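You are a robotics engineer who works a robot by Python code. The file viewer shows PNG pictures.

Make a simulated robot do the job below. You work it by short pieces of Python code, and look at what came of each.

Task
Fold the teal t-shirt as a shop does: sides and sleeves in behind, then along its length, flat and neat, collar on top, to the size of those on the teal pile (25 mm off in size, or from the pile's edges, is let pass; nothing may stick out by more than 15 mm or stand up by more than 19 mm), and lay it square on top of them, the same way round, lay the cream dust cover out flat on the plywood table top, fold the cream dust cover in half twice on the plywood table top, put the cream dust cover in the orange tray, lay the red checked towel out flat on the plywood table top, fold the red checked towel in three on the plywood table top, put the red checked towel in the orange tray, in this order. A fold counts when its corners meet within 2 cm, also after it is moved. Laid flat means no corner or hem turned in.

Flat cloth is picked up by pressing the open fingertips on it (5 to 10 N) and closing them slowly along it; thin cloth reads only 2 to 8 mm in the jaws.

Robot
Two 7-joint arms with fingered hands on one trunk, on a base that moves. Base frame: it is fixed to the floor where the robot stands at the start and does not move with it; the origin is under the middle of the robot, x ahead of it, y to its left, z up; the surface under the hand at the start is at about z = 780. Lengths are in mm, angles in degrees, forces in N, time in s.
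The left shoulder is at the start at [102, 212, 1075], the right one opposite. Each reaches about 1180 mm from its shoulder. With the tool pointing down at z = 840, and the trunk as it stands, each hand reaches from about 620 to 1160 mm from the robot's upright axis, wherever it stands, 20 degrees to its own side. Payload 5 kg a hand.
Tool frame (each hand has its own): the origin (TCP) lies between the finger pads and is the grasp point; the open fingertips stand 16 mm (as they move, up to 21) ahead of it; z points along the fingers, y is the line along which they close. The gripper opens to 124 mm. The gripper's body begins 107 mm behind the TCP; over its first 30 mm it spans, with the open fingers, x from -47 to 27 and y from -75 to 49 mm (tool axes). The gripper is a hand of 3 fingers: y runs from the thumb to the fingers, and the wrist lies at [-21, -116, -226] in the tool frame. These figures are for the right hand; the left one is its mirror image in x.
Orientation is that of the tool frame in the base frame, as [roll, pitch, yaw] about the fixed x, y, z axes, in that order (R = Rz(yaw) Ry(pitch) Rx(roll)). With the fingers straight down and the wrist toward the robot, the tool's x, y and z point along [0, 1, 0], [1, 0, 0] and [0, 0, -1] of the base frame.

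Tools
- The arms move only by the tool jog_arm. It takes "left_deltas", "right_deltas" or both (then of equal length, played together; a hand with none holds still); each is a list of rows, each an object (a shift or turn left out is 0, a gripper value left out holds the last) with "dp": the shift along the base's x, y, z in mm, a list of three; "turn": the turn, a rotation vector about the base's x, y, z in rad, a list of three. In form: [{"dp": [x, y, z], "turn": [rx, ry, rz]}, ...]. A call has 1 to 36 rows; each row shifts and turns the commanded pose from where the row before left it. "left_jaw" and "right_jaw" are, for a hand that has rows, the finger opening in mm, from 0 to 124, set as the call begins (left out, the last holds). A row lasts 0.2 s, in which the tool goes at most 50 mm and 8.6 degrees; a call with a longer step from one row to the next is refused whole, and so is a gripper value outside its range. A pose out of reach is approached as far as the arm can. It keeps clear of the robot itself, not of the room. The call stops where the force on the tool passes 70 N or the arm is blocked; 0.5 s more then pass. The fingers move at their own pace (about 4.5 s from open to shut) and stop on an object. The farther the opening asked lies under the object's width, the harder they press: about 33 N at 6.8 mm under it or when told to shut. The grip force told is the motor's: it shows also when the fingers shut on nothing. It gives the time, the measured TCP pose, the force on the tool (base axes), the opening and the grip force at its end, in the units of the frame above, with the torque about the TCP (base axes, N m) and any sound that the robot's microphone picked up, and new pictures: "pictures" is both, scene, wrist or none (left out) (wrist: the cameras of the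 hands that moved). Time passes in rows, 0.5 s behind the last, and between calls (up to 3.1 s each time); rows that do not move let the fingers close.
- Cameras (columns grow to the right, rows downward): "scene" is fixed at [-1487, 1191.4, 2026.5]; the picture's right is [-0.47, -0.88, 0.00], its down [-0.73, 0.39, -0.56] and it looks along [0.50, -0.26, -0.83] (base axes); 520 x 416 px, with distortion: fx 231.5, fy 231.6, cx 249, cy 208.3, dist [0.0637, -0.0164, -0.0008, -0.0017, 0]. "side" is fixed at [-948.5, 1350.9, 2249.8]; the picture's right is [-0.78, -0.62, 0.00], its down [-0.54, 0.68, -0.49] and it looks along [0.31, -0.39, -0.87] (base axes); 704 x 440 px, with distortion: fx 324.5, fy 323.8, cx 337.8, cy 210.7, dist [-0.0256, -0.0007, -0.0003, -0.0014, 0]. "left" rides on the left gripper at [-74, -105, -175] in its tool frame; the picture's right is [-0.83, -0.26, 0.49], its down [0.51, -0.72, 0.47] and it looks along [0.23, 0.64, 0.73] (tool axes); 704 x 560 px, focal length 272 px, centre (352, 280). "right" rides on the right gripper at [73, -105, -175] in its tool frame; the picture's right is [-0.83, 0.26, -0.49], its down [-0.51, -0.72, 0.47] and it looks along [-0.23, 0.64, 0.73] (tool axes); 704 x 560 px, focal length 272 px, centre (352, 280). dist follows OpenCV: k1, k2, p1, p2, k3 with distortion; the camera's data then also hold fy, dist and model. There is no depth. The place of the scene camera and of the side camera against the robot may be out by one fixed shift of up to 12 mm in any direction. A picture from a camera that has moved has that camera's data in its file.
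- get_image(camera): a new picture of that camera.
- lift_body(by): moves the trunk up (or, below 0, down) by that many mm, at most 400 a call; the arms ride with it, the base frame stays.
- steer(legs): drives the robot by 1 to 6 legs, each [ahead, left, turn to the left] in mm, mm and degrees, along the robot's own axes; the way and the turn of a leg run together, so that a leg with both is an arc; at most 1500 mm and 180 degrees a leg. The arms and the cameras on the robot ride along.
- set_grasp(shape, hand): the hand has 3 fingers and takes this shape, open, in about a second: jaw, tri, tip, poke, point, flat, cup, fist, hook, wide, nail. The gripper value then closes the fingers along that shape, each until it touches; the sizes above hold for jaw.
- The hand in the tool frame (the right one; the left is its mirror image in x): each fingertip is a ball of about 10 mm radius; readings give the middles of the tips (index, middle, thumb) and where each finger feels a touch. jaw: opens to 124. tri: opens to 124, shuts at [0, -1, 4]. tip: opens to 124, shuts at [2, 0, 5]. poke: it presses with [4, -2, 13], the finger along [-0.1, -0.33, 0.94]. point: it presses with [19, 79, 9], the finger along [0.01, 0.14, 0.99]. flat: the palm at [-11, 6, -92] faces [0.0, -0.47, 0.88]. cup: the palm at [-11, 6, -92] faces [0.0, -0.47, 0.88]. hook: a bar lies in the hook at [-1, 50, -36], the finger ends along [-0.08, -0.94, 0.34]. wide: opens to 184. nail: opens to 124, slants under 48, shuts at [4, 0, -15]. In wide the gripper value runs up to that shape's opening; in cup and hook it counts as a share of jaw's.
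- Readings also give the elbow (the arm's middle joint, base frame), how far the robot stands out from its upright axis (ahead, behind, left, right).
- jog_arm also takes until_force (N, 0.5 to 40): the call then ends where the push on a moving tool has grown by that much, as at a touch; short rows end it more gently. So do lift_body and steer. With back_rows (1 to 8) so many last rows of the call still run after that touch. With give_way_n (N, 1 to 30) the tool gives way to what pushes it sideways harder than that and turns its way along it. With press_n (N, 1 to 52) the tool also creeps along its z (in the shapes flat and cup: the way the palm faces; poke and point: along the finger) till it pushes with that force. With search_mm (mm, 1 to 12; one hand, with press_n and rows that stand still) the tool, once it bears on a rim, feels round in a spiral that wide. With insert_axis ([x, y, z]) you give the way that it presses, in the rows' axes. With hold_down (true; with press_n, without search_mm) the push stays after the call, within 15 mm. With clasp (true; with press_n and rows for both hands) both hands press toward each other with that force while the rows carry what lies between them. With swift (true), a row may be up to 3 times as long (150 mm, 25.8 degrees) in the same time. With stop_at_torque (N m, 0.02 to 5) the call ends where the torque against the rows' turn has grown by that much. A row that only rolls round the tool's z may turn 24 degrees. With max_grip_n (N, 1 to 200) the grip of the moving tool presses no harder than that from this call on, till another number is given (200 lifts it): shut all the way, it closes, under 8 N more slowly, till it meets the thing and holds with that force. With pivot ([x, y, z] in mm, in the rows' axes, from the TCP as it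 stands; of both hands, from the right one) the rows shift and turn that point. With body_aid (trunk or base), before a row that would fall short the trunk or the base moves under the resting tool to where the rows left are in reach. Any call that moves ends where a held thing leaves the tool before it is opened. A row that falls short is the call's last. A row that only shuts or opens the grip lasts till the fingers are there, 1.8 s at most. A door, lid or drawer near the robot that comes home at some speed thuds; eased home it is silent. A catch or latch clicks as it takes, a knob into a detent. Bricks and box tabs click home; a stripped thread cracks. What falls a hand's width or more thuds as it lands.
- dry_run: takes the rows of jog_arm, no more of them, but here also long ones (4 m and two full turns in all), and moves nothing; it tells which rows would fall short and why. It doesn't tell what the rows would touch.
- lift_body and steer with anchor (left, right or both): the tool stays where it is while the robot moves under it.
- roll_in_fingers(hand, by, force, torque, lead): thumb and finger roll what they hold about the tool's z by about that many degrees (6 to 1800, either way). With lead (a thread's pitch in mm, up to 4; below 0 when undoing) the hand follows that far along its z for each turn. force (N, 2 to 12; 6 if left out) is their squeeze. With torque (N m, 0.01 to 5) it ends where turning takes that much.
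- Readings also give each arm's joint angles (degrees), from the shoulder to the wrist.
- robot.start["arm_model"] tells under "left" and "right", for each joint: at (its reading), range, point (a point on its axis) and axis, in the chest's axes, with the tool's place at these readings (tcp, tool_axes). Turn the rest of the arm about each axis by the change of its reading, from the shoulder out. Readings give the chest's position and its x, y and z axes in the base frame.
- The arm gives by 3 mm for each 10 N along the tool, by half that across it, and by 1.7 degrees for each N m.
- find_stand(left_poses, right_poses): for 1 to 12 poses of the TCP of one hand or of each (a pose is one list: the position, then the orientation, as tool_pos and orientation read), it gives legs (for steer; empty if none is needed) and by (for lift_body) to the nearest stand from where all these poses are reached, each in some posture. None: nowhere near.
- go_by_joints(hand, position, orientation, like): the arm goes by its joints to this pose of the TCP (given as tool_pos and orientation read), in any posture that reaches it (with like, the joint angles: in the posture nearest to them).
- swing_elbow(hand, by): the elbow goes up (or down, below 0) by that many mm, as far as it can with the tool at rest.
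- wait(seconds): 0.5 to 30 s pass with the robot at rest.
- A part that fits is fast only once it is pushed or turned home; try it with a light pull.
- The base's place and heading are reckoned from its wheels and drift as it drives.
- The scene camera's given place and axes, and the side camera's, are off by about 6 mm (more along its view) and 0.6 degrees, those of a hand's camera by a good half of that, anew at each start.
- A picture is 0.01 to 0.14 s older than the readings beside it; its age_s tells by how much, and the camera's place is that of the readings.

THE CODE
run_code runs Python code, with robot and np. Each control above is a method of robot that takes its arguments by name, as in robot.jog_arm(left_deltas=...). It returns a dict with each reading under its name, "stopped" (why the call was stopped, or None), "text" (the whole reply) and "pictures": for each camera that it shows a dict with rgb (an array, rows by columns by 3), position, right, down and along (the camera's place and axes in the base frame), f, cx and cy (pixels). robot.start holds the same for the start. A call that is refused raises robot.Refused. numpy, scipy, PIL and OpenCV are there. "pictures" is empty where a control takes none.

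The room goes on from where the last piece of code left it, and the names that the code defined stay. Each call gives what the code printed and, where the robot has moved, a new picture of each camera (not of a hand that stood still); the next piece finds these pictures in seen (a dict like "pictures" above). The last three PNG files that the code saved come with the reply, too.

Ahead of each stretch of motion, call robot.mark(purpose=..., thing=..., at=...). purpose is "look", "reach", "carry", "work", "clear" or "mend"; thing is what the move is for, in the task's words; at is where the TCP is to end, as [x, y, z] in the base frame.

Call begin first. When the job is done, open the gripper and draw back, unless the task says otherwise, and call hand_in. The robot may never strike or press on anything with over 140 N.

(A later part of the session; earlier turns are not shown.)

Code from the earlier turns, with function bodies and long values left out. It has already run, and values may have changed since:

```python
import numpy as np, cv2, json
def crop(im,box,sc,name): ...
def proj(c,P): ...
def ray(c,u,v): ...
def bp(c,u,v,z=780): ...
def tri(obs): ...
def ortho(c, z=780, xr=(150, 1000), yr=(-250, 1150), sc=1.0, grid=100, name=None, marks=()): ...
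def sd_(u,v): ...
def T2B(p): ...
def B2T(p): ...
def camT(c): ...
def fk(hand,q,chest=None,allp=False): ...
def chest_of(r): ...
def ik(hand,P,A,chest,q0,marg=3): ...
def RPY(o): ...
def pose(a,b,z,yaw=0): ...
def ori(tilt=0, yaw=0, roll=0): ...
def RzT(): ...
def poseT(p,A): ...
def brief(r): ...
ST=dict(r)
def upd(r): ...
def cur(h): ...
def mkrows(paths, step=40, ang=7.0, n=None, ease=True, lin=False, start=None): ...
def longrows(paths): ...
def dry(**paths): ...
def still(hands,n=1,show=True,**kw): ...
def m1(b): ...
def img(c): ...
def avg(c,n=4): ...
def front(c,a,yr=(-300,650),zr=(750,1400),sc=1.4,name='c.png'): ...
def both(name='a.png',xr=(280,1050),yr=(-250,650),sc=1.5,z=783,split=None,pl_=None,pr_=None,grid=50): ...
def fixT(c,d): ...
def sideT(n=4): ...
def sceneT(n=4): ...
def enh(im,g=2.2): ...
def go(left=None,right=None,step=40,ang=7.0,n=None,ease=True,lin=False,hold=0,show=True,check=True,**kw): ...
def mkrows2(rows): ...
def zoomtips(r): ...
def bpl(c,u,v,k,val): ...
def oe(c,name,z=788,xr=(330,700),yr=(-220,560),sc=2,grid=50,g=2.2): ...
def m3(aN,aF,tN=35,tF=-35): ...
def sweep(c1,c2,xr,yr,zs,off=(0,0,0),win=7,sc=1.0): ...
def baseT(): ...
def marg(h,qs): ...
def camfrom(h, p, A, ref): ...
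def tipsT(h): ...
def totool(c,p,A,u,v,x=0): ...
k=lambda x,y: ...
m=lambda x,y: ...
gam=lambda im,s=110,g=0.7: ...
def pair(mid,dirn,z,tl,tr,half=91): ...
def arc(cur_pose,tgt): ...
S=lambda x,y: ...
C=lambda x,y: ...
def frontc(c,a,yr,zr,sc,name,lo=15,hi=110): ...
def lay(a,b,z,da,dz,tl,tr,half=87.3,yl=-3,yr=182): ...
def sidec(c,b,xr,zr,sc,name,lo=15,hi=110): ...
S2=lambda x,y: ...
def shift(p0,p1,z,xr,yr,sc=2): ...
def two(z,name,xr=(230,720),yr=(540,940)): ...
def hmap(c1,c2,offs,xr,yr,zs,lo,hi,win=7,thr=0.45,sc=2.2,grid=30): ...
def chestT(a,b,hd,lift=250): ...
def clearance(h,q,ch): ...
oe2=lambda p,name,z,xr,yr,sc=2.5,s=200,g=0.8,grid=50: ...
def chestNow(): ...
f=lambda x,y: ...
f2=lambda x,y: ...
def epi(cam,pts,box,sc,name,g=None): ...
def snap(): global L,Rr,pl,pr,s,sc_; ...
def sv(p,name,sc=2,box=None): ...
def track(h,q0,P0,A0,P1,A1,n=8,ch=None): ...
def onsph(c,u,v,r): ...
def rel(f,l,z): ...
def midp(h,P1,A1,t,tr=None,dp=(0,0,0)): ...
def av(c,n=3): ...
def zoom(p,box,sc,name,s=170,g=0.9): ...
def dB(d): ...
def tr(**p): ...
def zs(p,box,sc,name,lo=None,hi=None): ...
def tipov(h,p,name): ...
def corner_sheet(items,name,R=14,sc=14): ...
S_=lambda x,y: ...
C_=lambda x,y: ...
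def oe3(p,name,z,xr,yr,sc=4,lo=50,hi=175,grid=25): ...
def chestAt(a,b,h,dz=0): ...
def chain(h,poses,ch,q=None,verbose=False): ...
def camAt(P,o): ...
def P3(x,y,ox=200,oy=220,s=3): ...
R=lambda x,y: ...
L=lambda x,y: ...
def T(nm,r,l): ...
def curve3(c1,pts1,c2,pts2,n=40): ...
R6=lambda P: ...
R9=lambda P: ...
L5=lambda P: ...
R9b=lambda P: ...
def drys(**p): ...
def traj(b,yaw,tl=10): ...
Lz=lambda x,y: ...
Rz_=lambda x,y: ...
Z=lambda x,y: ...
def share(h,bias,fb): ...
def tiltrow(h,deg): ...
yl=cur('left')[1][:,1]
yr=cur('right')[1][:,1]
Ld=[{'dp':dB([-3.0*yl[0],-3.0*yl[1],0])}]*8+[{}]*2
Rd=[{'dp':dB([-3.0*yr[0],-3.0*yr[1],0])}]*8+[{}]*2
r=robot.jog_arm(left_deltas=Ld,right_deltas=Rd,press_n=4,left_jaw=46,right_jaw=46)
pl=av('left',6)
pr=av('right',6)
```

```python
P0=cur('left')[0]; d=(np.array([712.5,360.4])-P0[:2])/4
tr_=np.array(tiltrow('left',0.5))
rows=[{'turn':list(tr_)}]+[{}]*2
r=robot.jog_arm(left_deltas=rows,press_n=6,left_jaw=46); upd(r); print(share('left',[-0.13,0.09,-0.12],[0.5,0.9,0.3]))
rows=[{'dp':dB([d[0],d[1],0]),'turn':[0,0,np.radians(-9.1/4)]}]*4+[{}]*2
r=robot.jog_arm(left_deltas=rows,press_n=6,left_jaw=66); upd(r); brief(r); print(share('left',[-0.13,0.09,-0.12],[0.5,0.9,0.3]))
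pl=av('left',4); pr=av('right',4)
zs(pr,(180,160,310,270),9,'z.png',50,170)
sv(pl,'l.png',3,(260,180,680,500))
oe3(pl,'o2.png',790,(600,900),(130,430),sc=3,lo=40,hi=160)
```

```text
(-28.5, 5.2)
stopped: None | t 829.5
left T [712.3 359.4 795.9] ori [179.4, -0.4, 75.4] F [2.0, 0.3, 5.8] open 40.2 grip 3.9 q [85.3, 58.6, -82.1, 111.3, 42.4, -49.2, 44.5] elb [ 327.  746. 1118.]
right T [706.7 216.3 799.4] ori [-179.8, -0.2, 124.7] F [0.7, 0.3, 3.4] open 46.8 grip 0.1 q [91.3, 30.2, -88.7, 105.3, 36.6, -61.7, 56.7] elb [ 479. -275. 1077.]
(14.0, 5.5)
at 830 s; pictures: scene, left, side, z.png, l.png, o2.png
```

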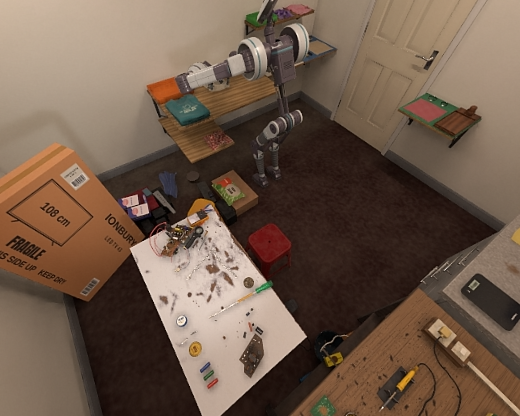

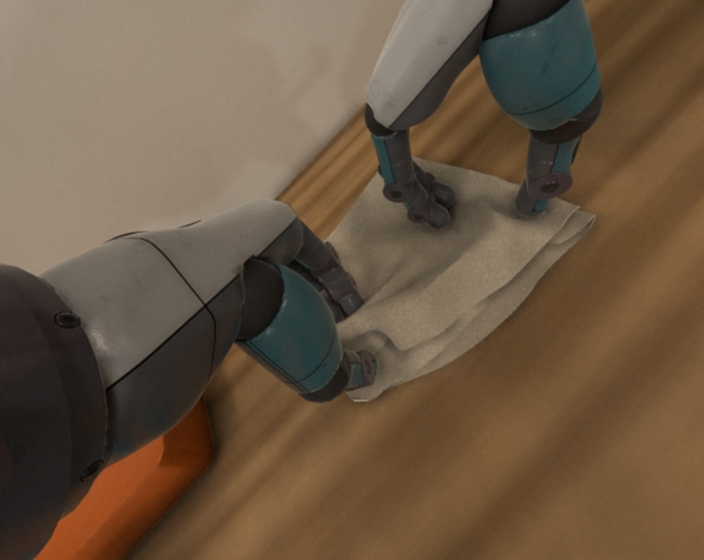

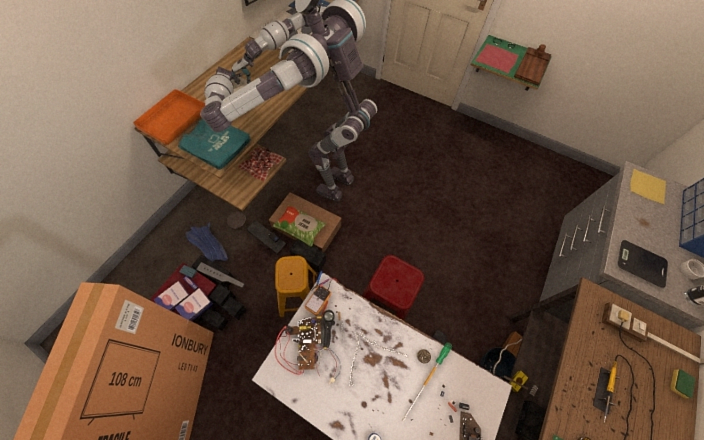

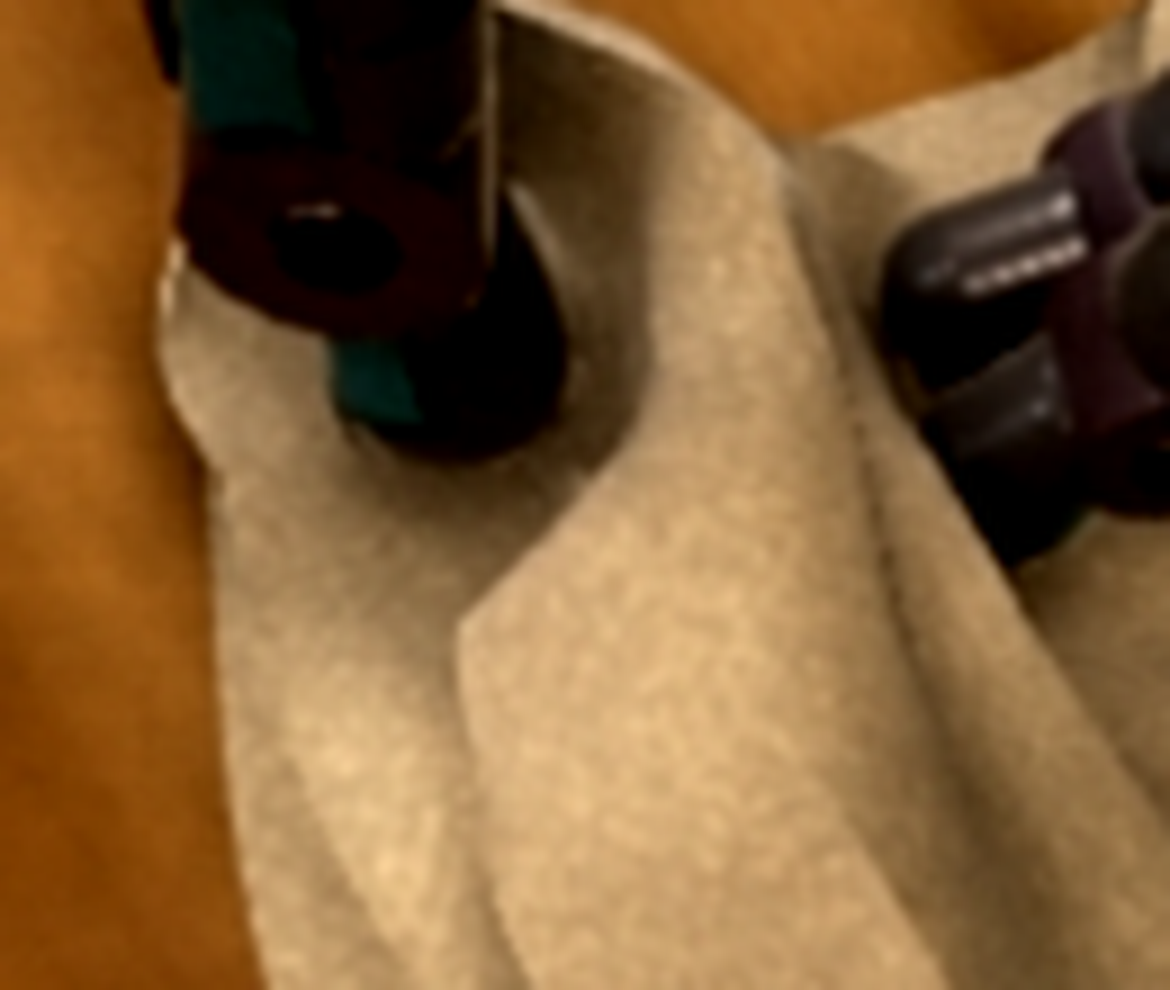

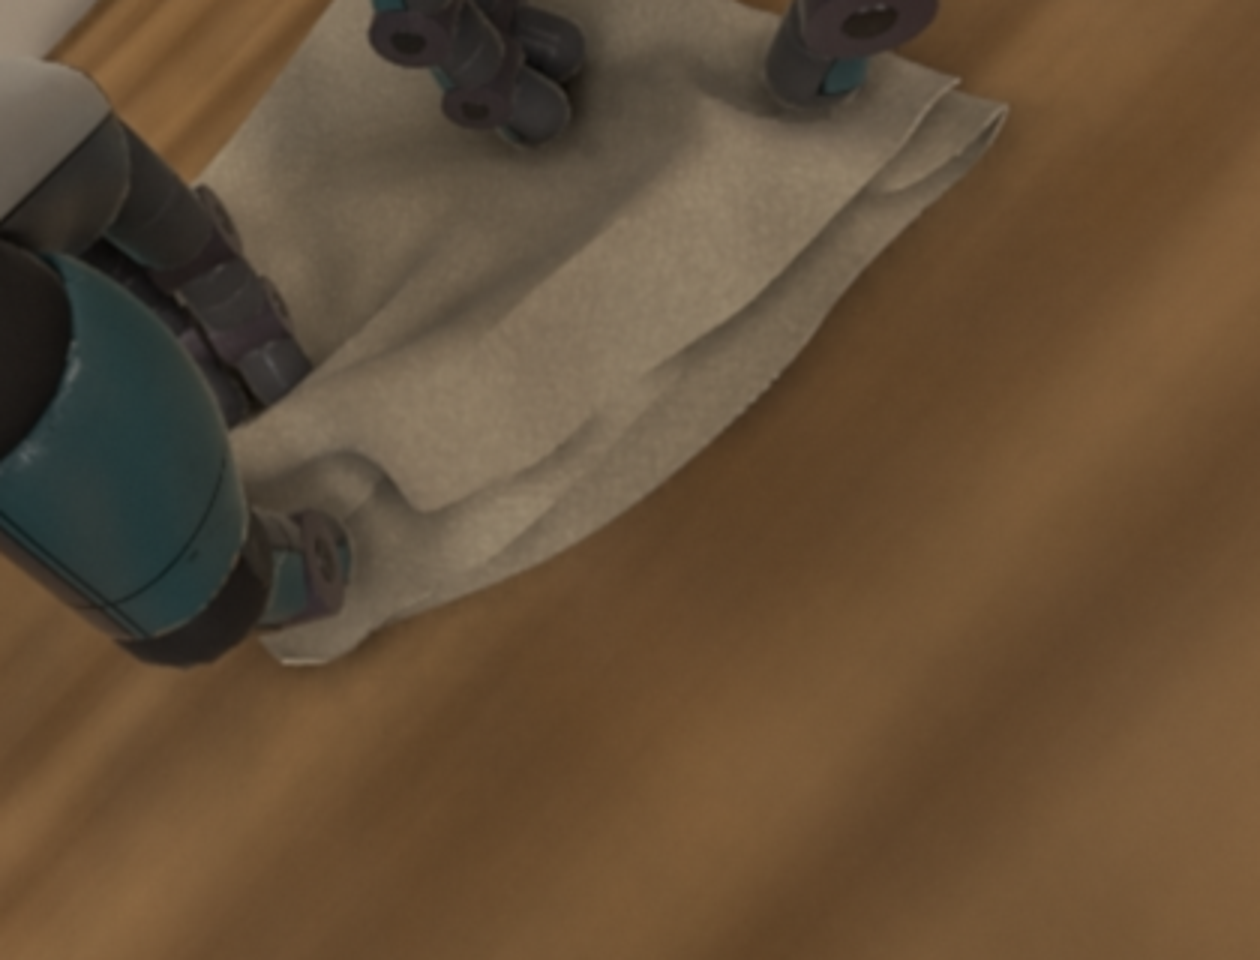

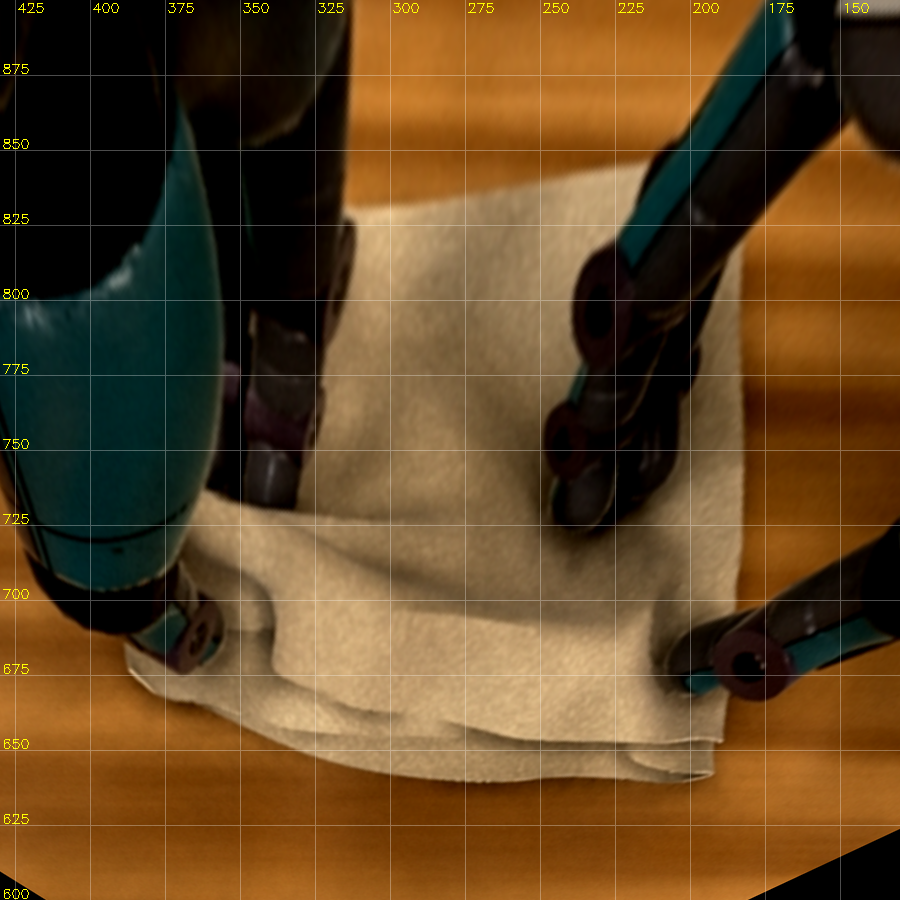

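```python
r=still(['left'],8,press_n=2.5,left_jaw=68)
print(share('left',[-0.13,0.09,-0.12],[0.5,0.9,0.3]),tipsT('left'))
pl=av('left',4); pr=av('right',4)
zs(pr,(170,150,330,280),7,'z.png',50,170)
sv(pl,'l.png',3,(260,180,680,500))
oe3(pl,'o2.png',790,(600,900),(130,430),sc=3,lo=40,hi=160)
```

```text
stopped: None | t 832.7
left T [712.4 359.9 797. ] ori [179.5, -0.5, 75.4] F [1.5, 0.4, 4.4] open 38.1 grip 0.7 q [85.4, 58.6, -82.0, 111.3, 42.6, -49.4, 44.4] elb [ 327.  748. 1118.]
right T [706.7 216.4 799.6] ori [-179.8, -0.2, 124.6] F [0.5, 0.4, 4.0] open 45.6 grip 0.0 q [91.4, 30.2, -88.7, 105.3, 36.7, -61.8, 56.7] elb [ 479. -275. 1078.]
(-19.7, 4.1) [[737.4 341.8 792.2]
 [746.6 363.9 792.2]
 [689.  369.1 794.1]]
at 833 s; pictures: scene, side, z.png, l.png, o2.png
```

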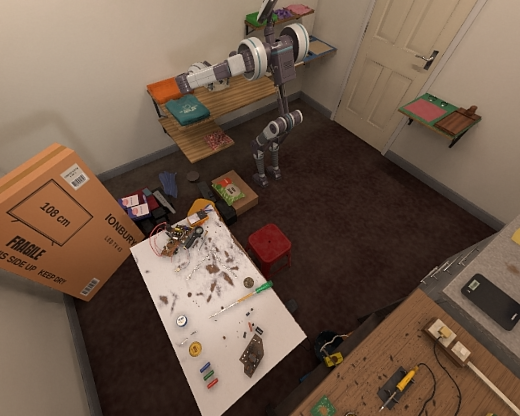

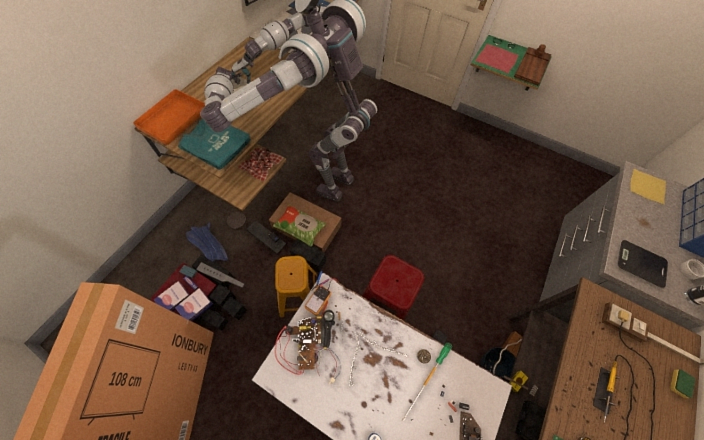

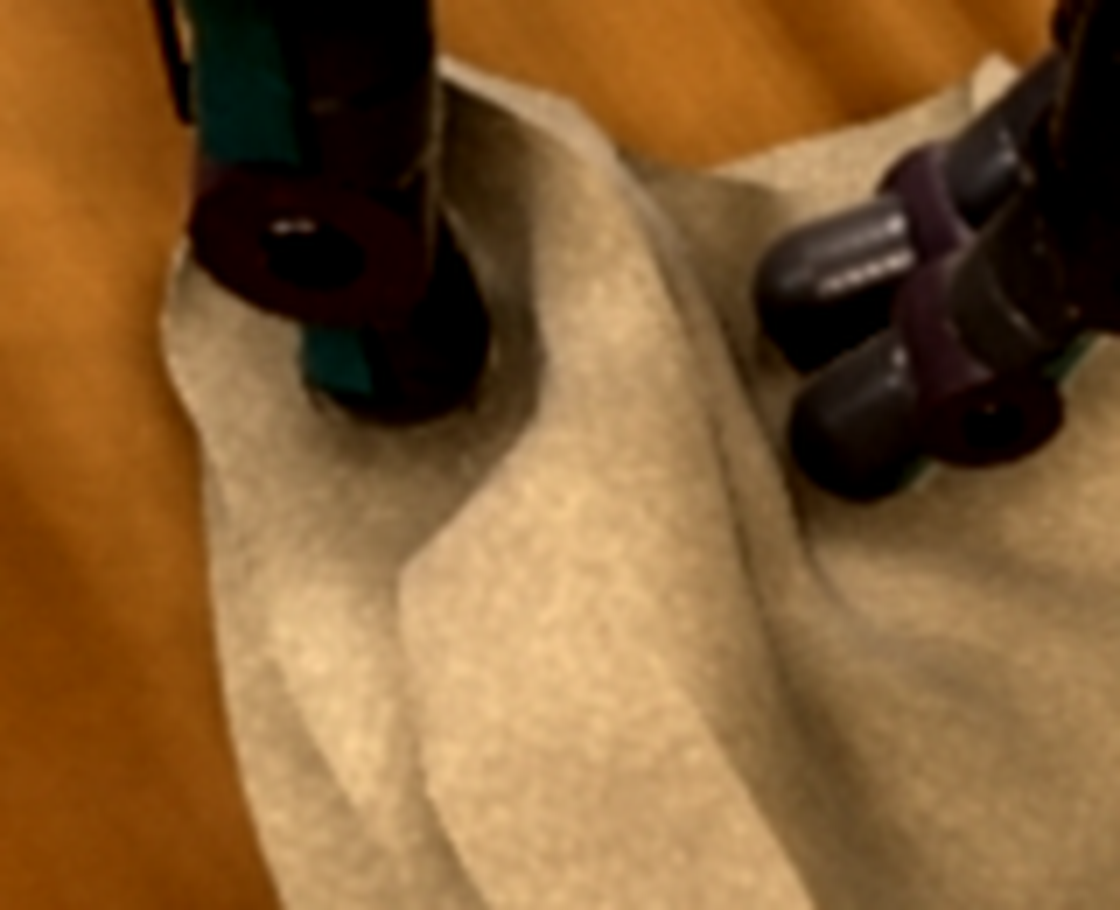

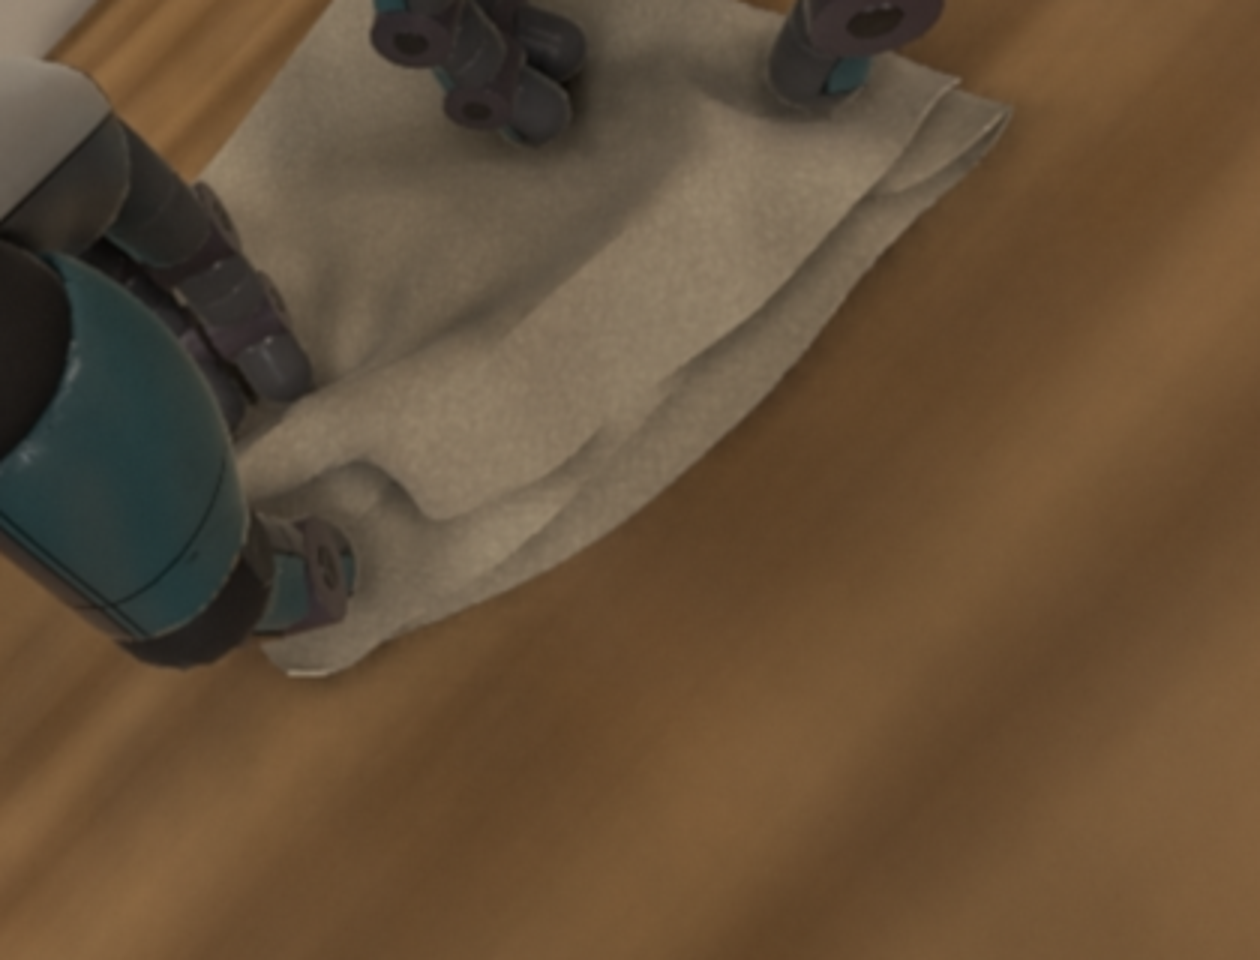

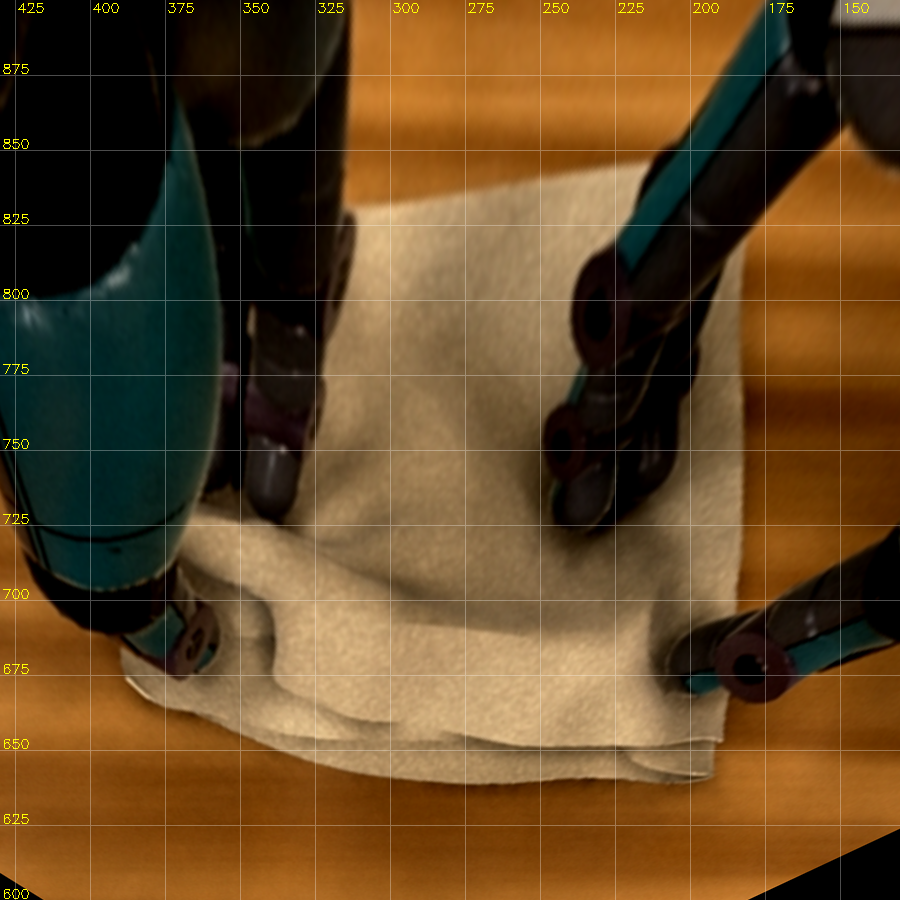

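```python
print('\n'.join(l for l in ST['text'].split('\n') if l.startswith('left') or 'stop' in l))
P,A=cur('left')
go(left=[(P+[0,0,25],A),(P+[12,22,65],ori(5,-45))],step=12,left_jaw=38)
pl=av('left',4); pr=av('right',4)
zs(pr,(170,150,370,300),6,'z.png',50,170)
sv(pl,'l.png',3,(260,140,680,460))
oe3(pl,'o2.png',790,(600,900),(130,430),sc=3,lo=40,hi=160)
```

```text
left_tool_pos: [668.6, 435.9, 797.0]
left_orientation: [179.5, -0.5, 75.4]
left_ft_force: [1.5, 0.4, 4.4]
left_mean force: [1.09, 0.36, 3.55]
left_wrist_torque: [-0.04, 0.15, -0.11]
left_opening: 38.1
left_grasp_force: 0.7
left_shape: jaw
left_fingertips: [[-8.0, 29.8, 5.0], [15.9, 30.5, 5.2], [0.2, -25.2, 2.7]]
left_joint angles: [85.4, 58.6, -82.0, 111.3, 42.6, -49.4, 44.4]
left_elbow: [243.0, 779.0, 1118.2]
left joints allow a turn about the tool's z of: [200.0, -130.0]
stops so far: 1
stopped: None | t 834.9
left T [724.  382.3 860.7] ori [175.1, 0.0, 51.4] F [1.0, 0.6, 0.5] open 39.6 grip 0.0 q [93.2, 63.5, -84.1, 107.2, 76.7, -37.4, -0.9] elb [ 310.  770. 1166.]
right T [706.7 216.4 799.4] ori [-179.8, -0.2, 124.6] F [0.5, 0.3, 4.4] open 45.9 grip 0.1 q [91.3, 30.2, -88.8, 105.3, 36.6, -61.7, 56.7] elb [ 479. -275. 1078.]
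at 835 s; pictures: scene, left, side, z.png, l.png, o2.png
```

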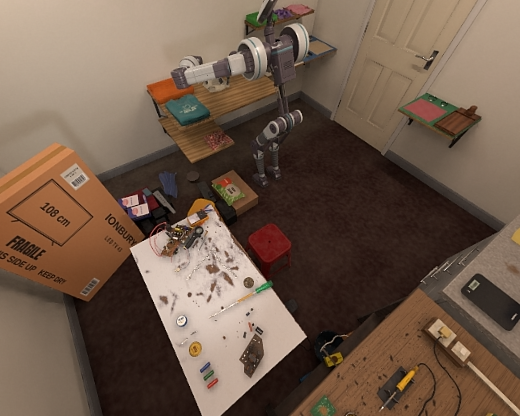

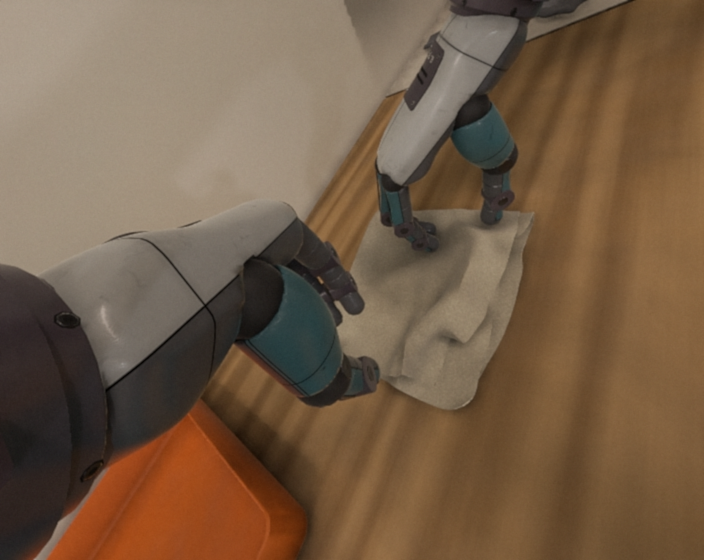

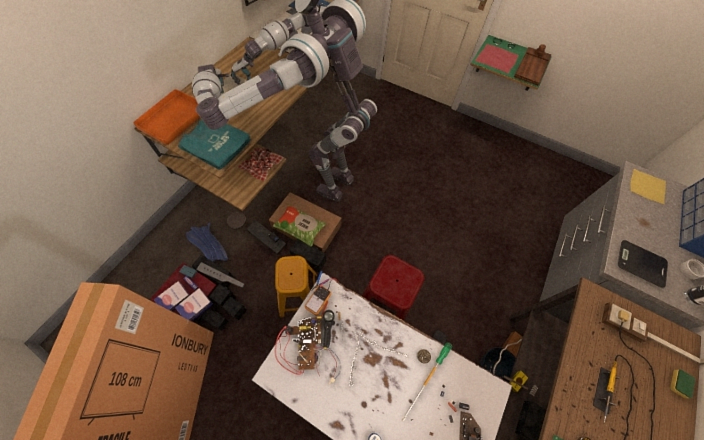

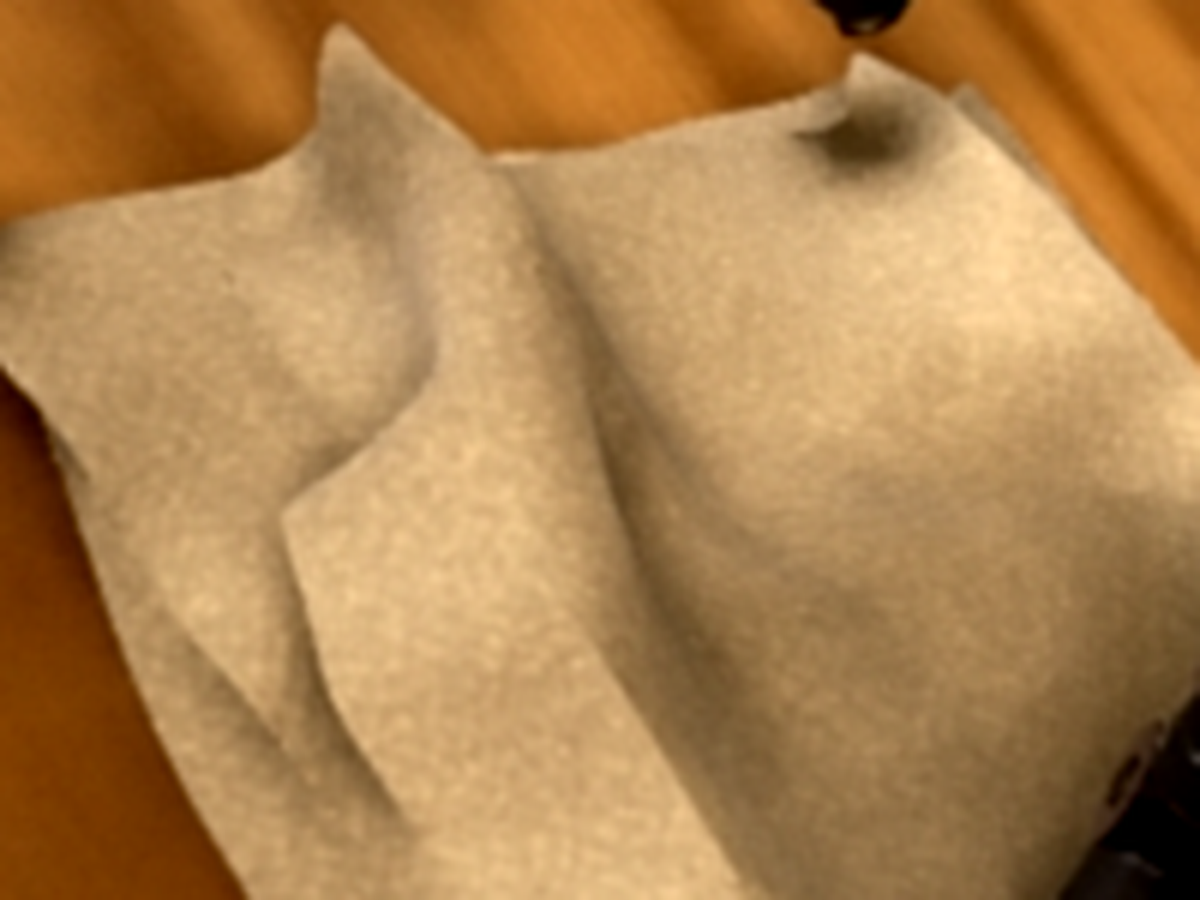

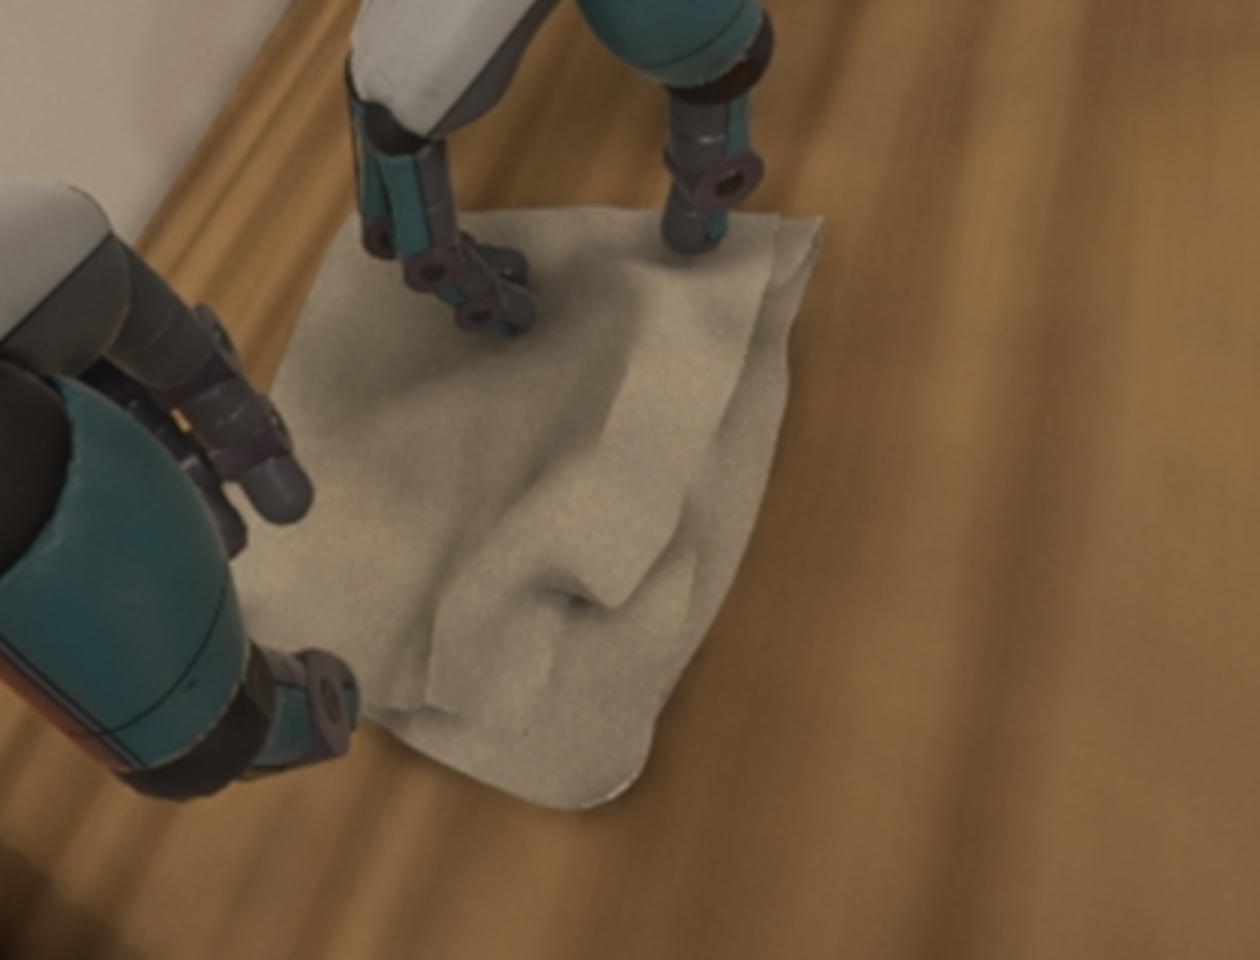

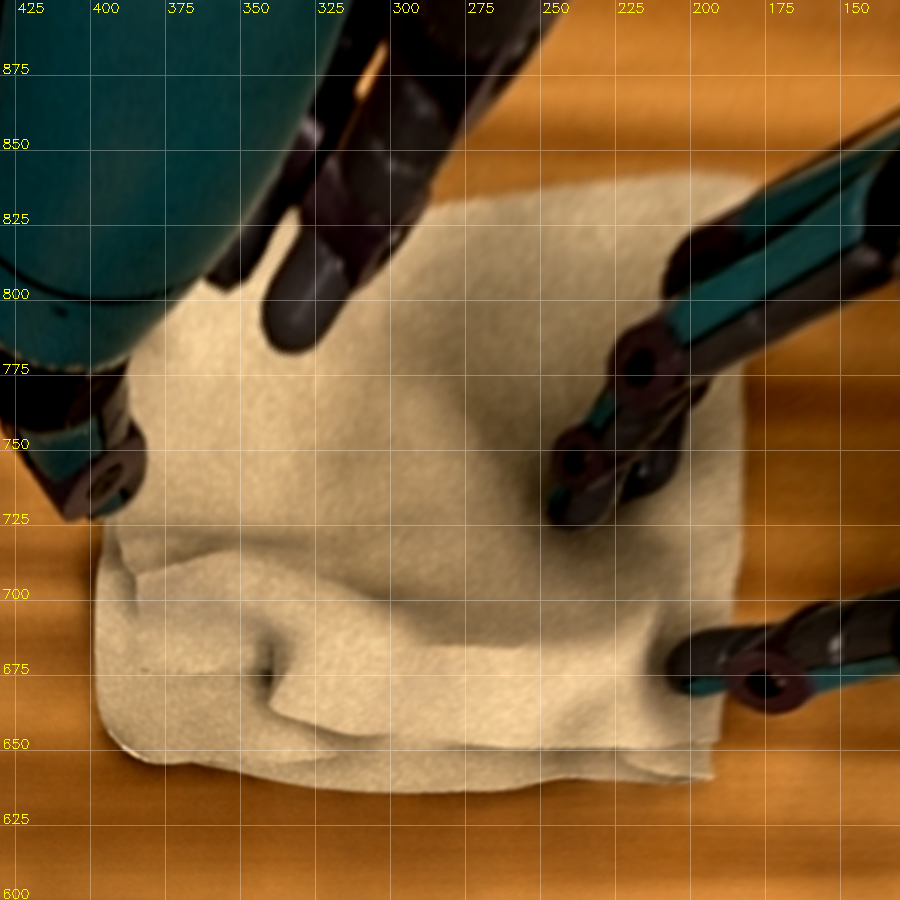

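```python
P,A=cur('right')
Rp=[(P+[0,0,35],A),([765,300,850],ori(0,40)),([785,332,825],ori(0,45)),([785,332,803],ori(0,45))]
Lp=[([712,392,862],ori(2,-40)),([680,385,850],ori(-6,-28)),([673,372,825],ori(-10,-22)),([673,372,808],ori(-10,-22))]
print(drys(right=Rp,left=Lp))
robot.mark(purpose='mend',thing='cream dust cover',at=list(T2B([673,372,802])))
go(right=Rp[:1],left=Lp[:1],step=14,right_jaw=46,left_jaw=14,show=False)
go(right=Rp[1:],left=Lp[1:],step=14,right_jaw=14,left_jaw=14)
print(tipsT('left'),tipsT('right'))
pl=av('left',4); pr=av('right',4)
sv(pl,'l.png',3,(260,200,600,480)); sv(pr,'r.png',3,(0,160,440,480))
oe3(pl,'o2.png',790,(600,900),(130,430),sc=3,lo=40,hi=160)
```

```text
every row is in reach
stopped: None | t 840.0
left T [673.1 371.7 809. ] ori [-170.2, -0.1, 74.4] F [-0.1, 0.4, 1.8] open 14.4 grip 0.0 q [91.4, 59.5, -86.0, 113.0, 54.6, -57.1, 39.2] elb [ 334.  752. 1144.]
right T [785.8 331.9 803.6] ori [-179.7, -0.1, 141.1] F [0.2, -0.1, 0.4] open 13.5 grip 0.0 q [95.3, 15.4, -88.7, 82.7, 53.0, -50.5, 30.8] elb [ 527. -159. 1091.]
[[683.7 358.9 801.2]
 [692.9 380.  802.3]
 [656.4 378.7 808.9]] [[792.1 350.2 799. ]
 [808.2 331.3 798.2]
 [773.3 318.6 801.2]]
at 840 s; pictures: scene, right, left, side, l.png, r.png, o2.png
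```

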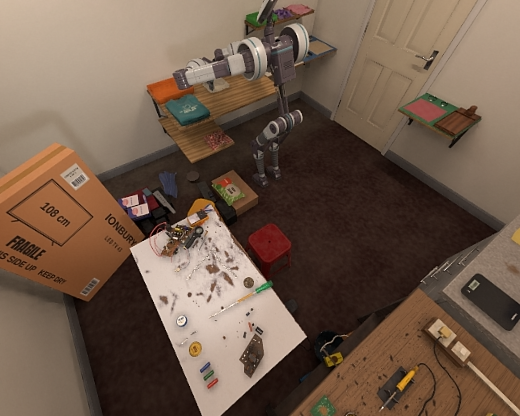

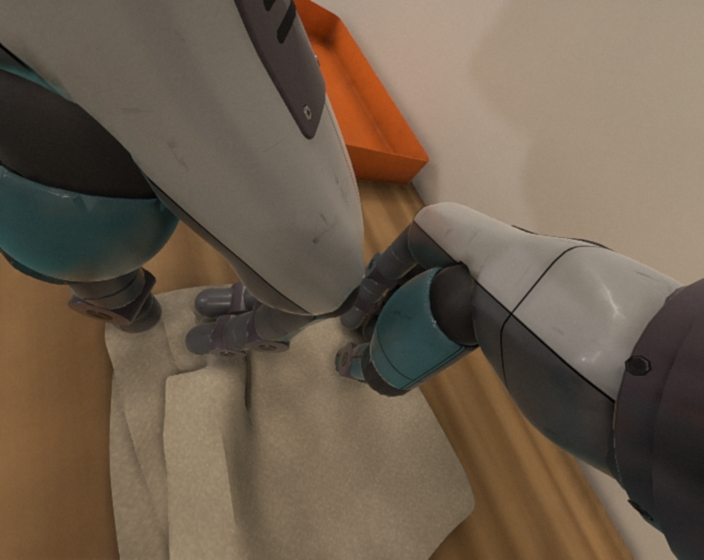

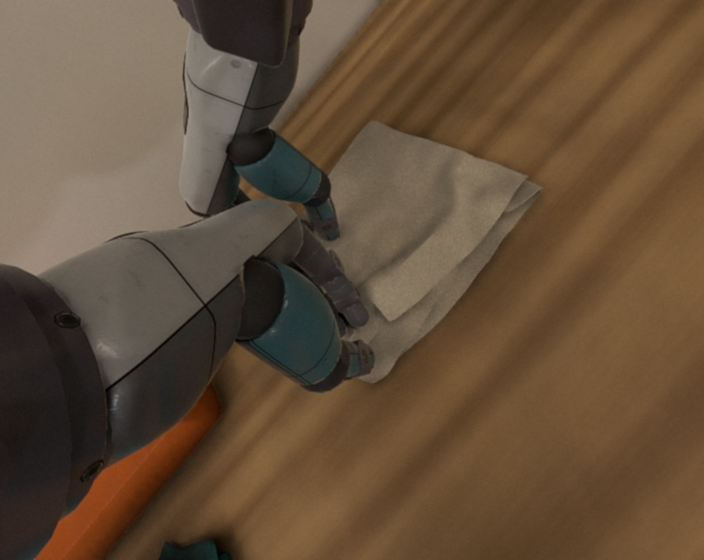

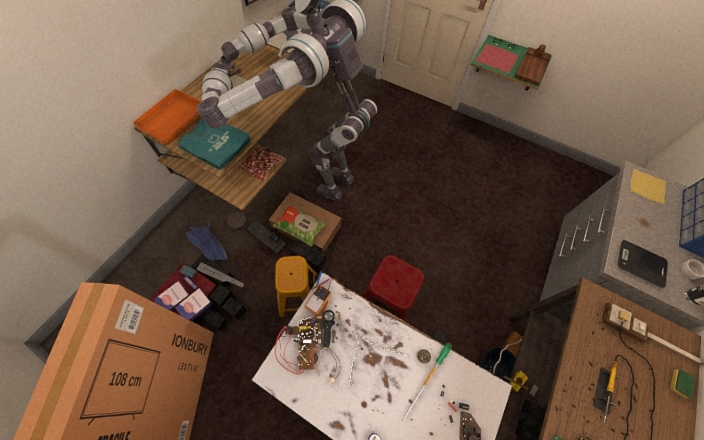

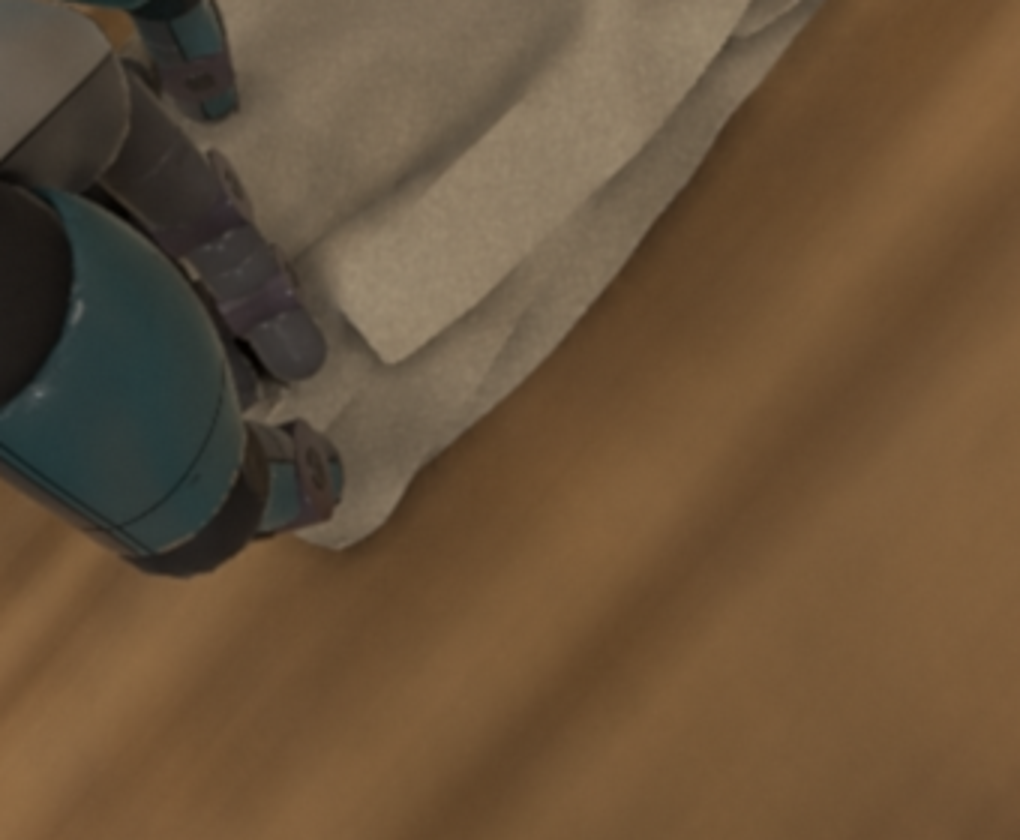

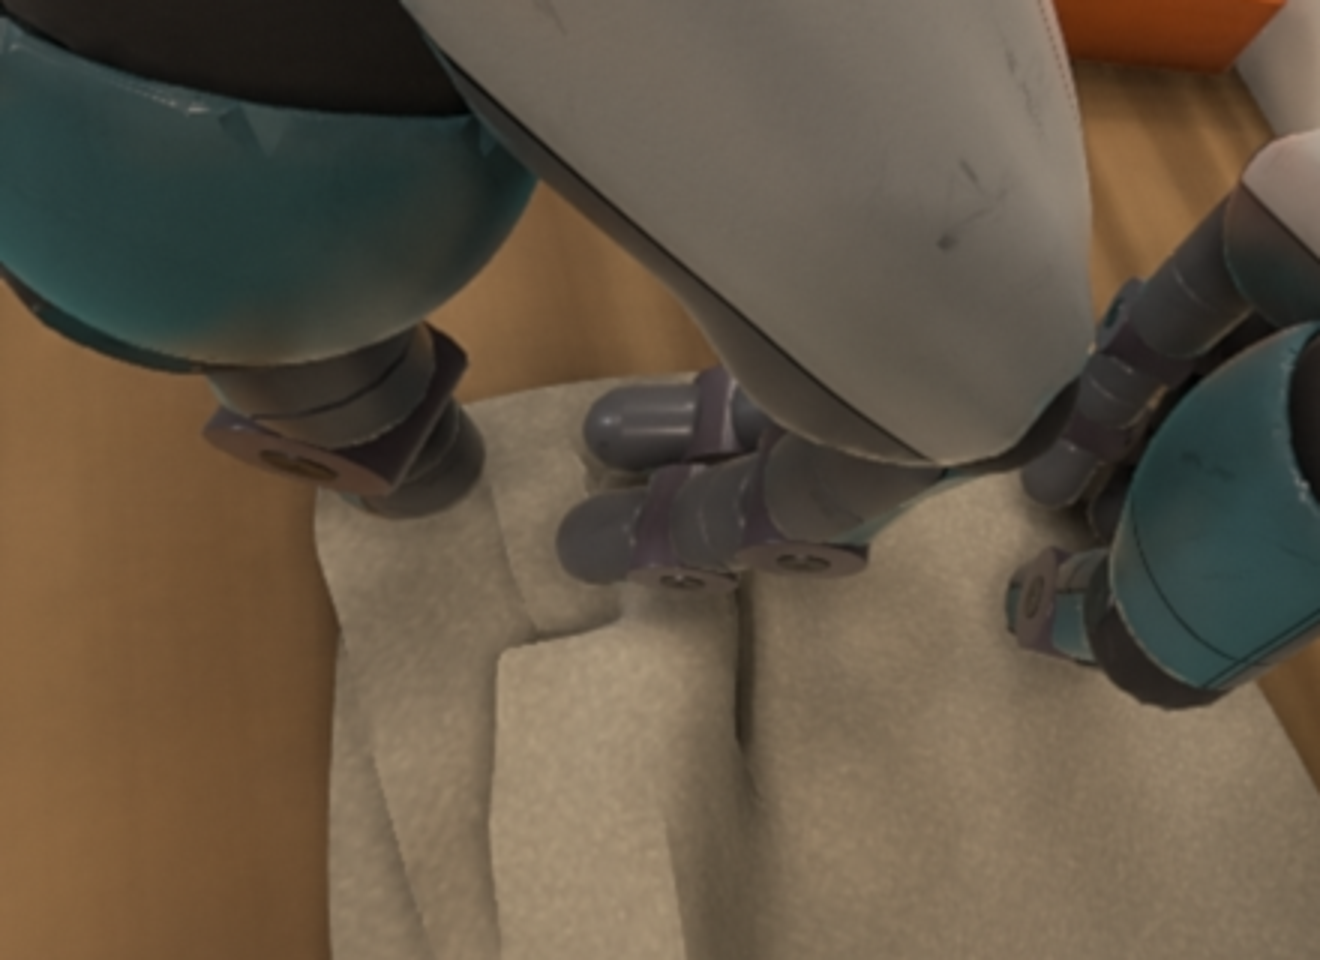

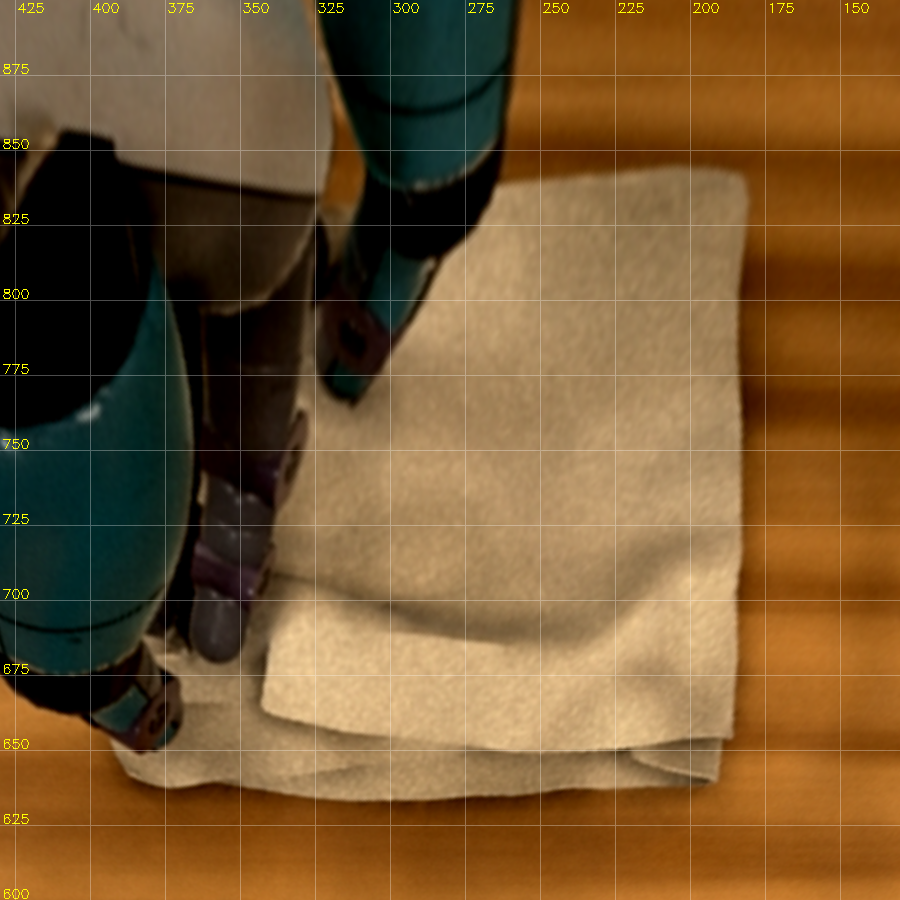

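```python
still(['right'],5,press_n=6,right_jaw=14,hold_down=True,show=False)
r=robot.jog_arm(left_deltas=[{}]*3+[{'dp':dB([-3,0.6,0])}]*8,press_n=3,left_jaw=14); upd(r); brief(r)
print(tipsT('left'),tipsT('right'))
pl=av('left',4); pr=av('right',4)
sv(pl,'l.png',3,(260,200,600,480)); sv(pr,'r.png',3,(0,160,440,480))
oe3(pl,'o2.png',790,(600,900),(130,430),sc=3,lo=40,hi=160)
```

```text
stopped: None | t 843.9
left T [647.5 376.8 802.7] ori [-170.2, -0.2, 74.3] F [0.0, 0.6, 0.6] open 14.7 grip 0.1 q [89.7, 61.7, -86.0, 116.1, 52.5, -56.8, 40.8] elb [ 317.  762. 1144.]
right T [785.6 332.  799.4] ori [-180.0, -0.1, 141.1] F [0.6, -1.0, 6.0] open 14.1 grip 0.1 q [94.9, 15.4, -88.6, 82.5, 52.3, -50.0, 31.0] elb [ 525. -158. 1088.]
[[658.1 364.  794.9]
 [667.5 384.4 795.5]
 [630.5 383.3 802.3]] [[791.1 349.6 794.7]
 [808.7 333.8 794.2]
 [773.1 319.3 796.9]]
at 844 s; pictures: scene, right, left, side, l.png, r.png, o2.png
```

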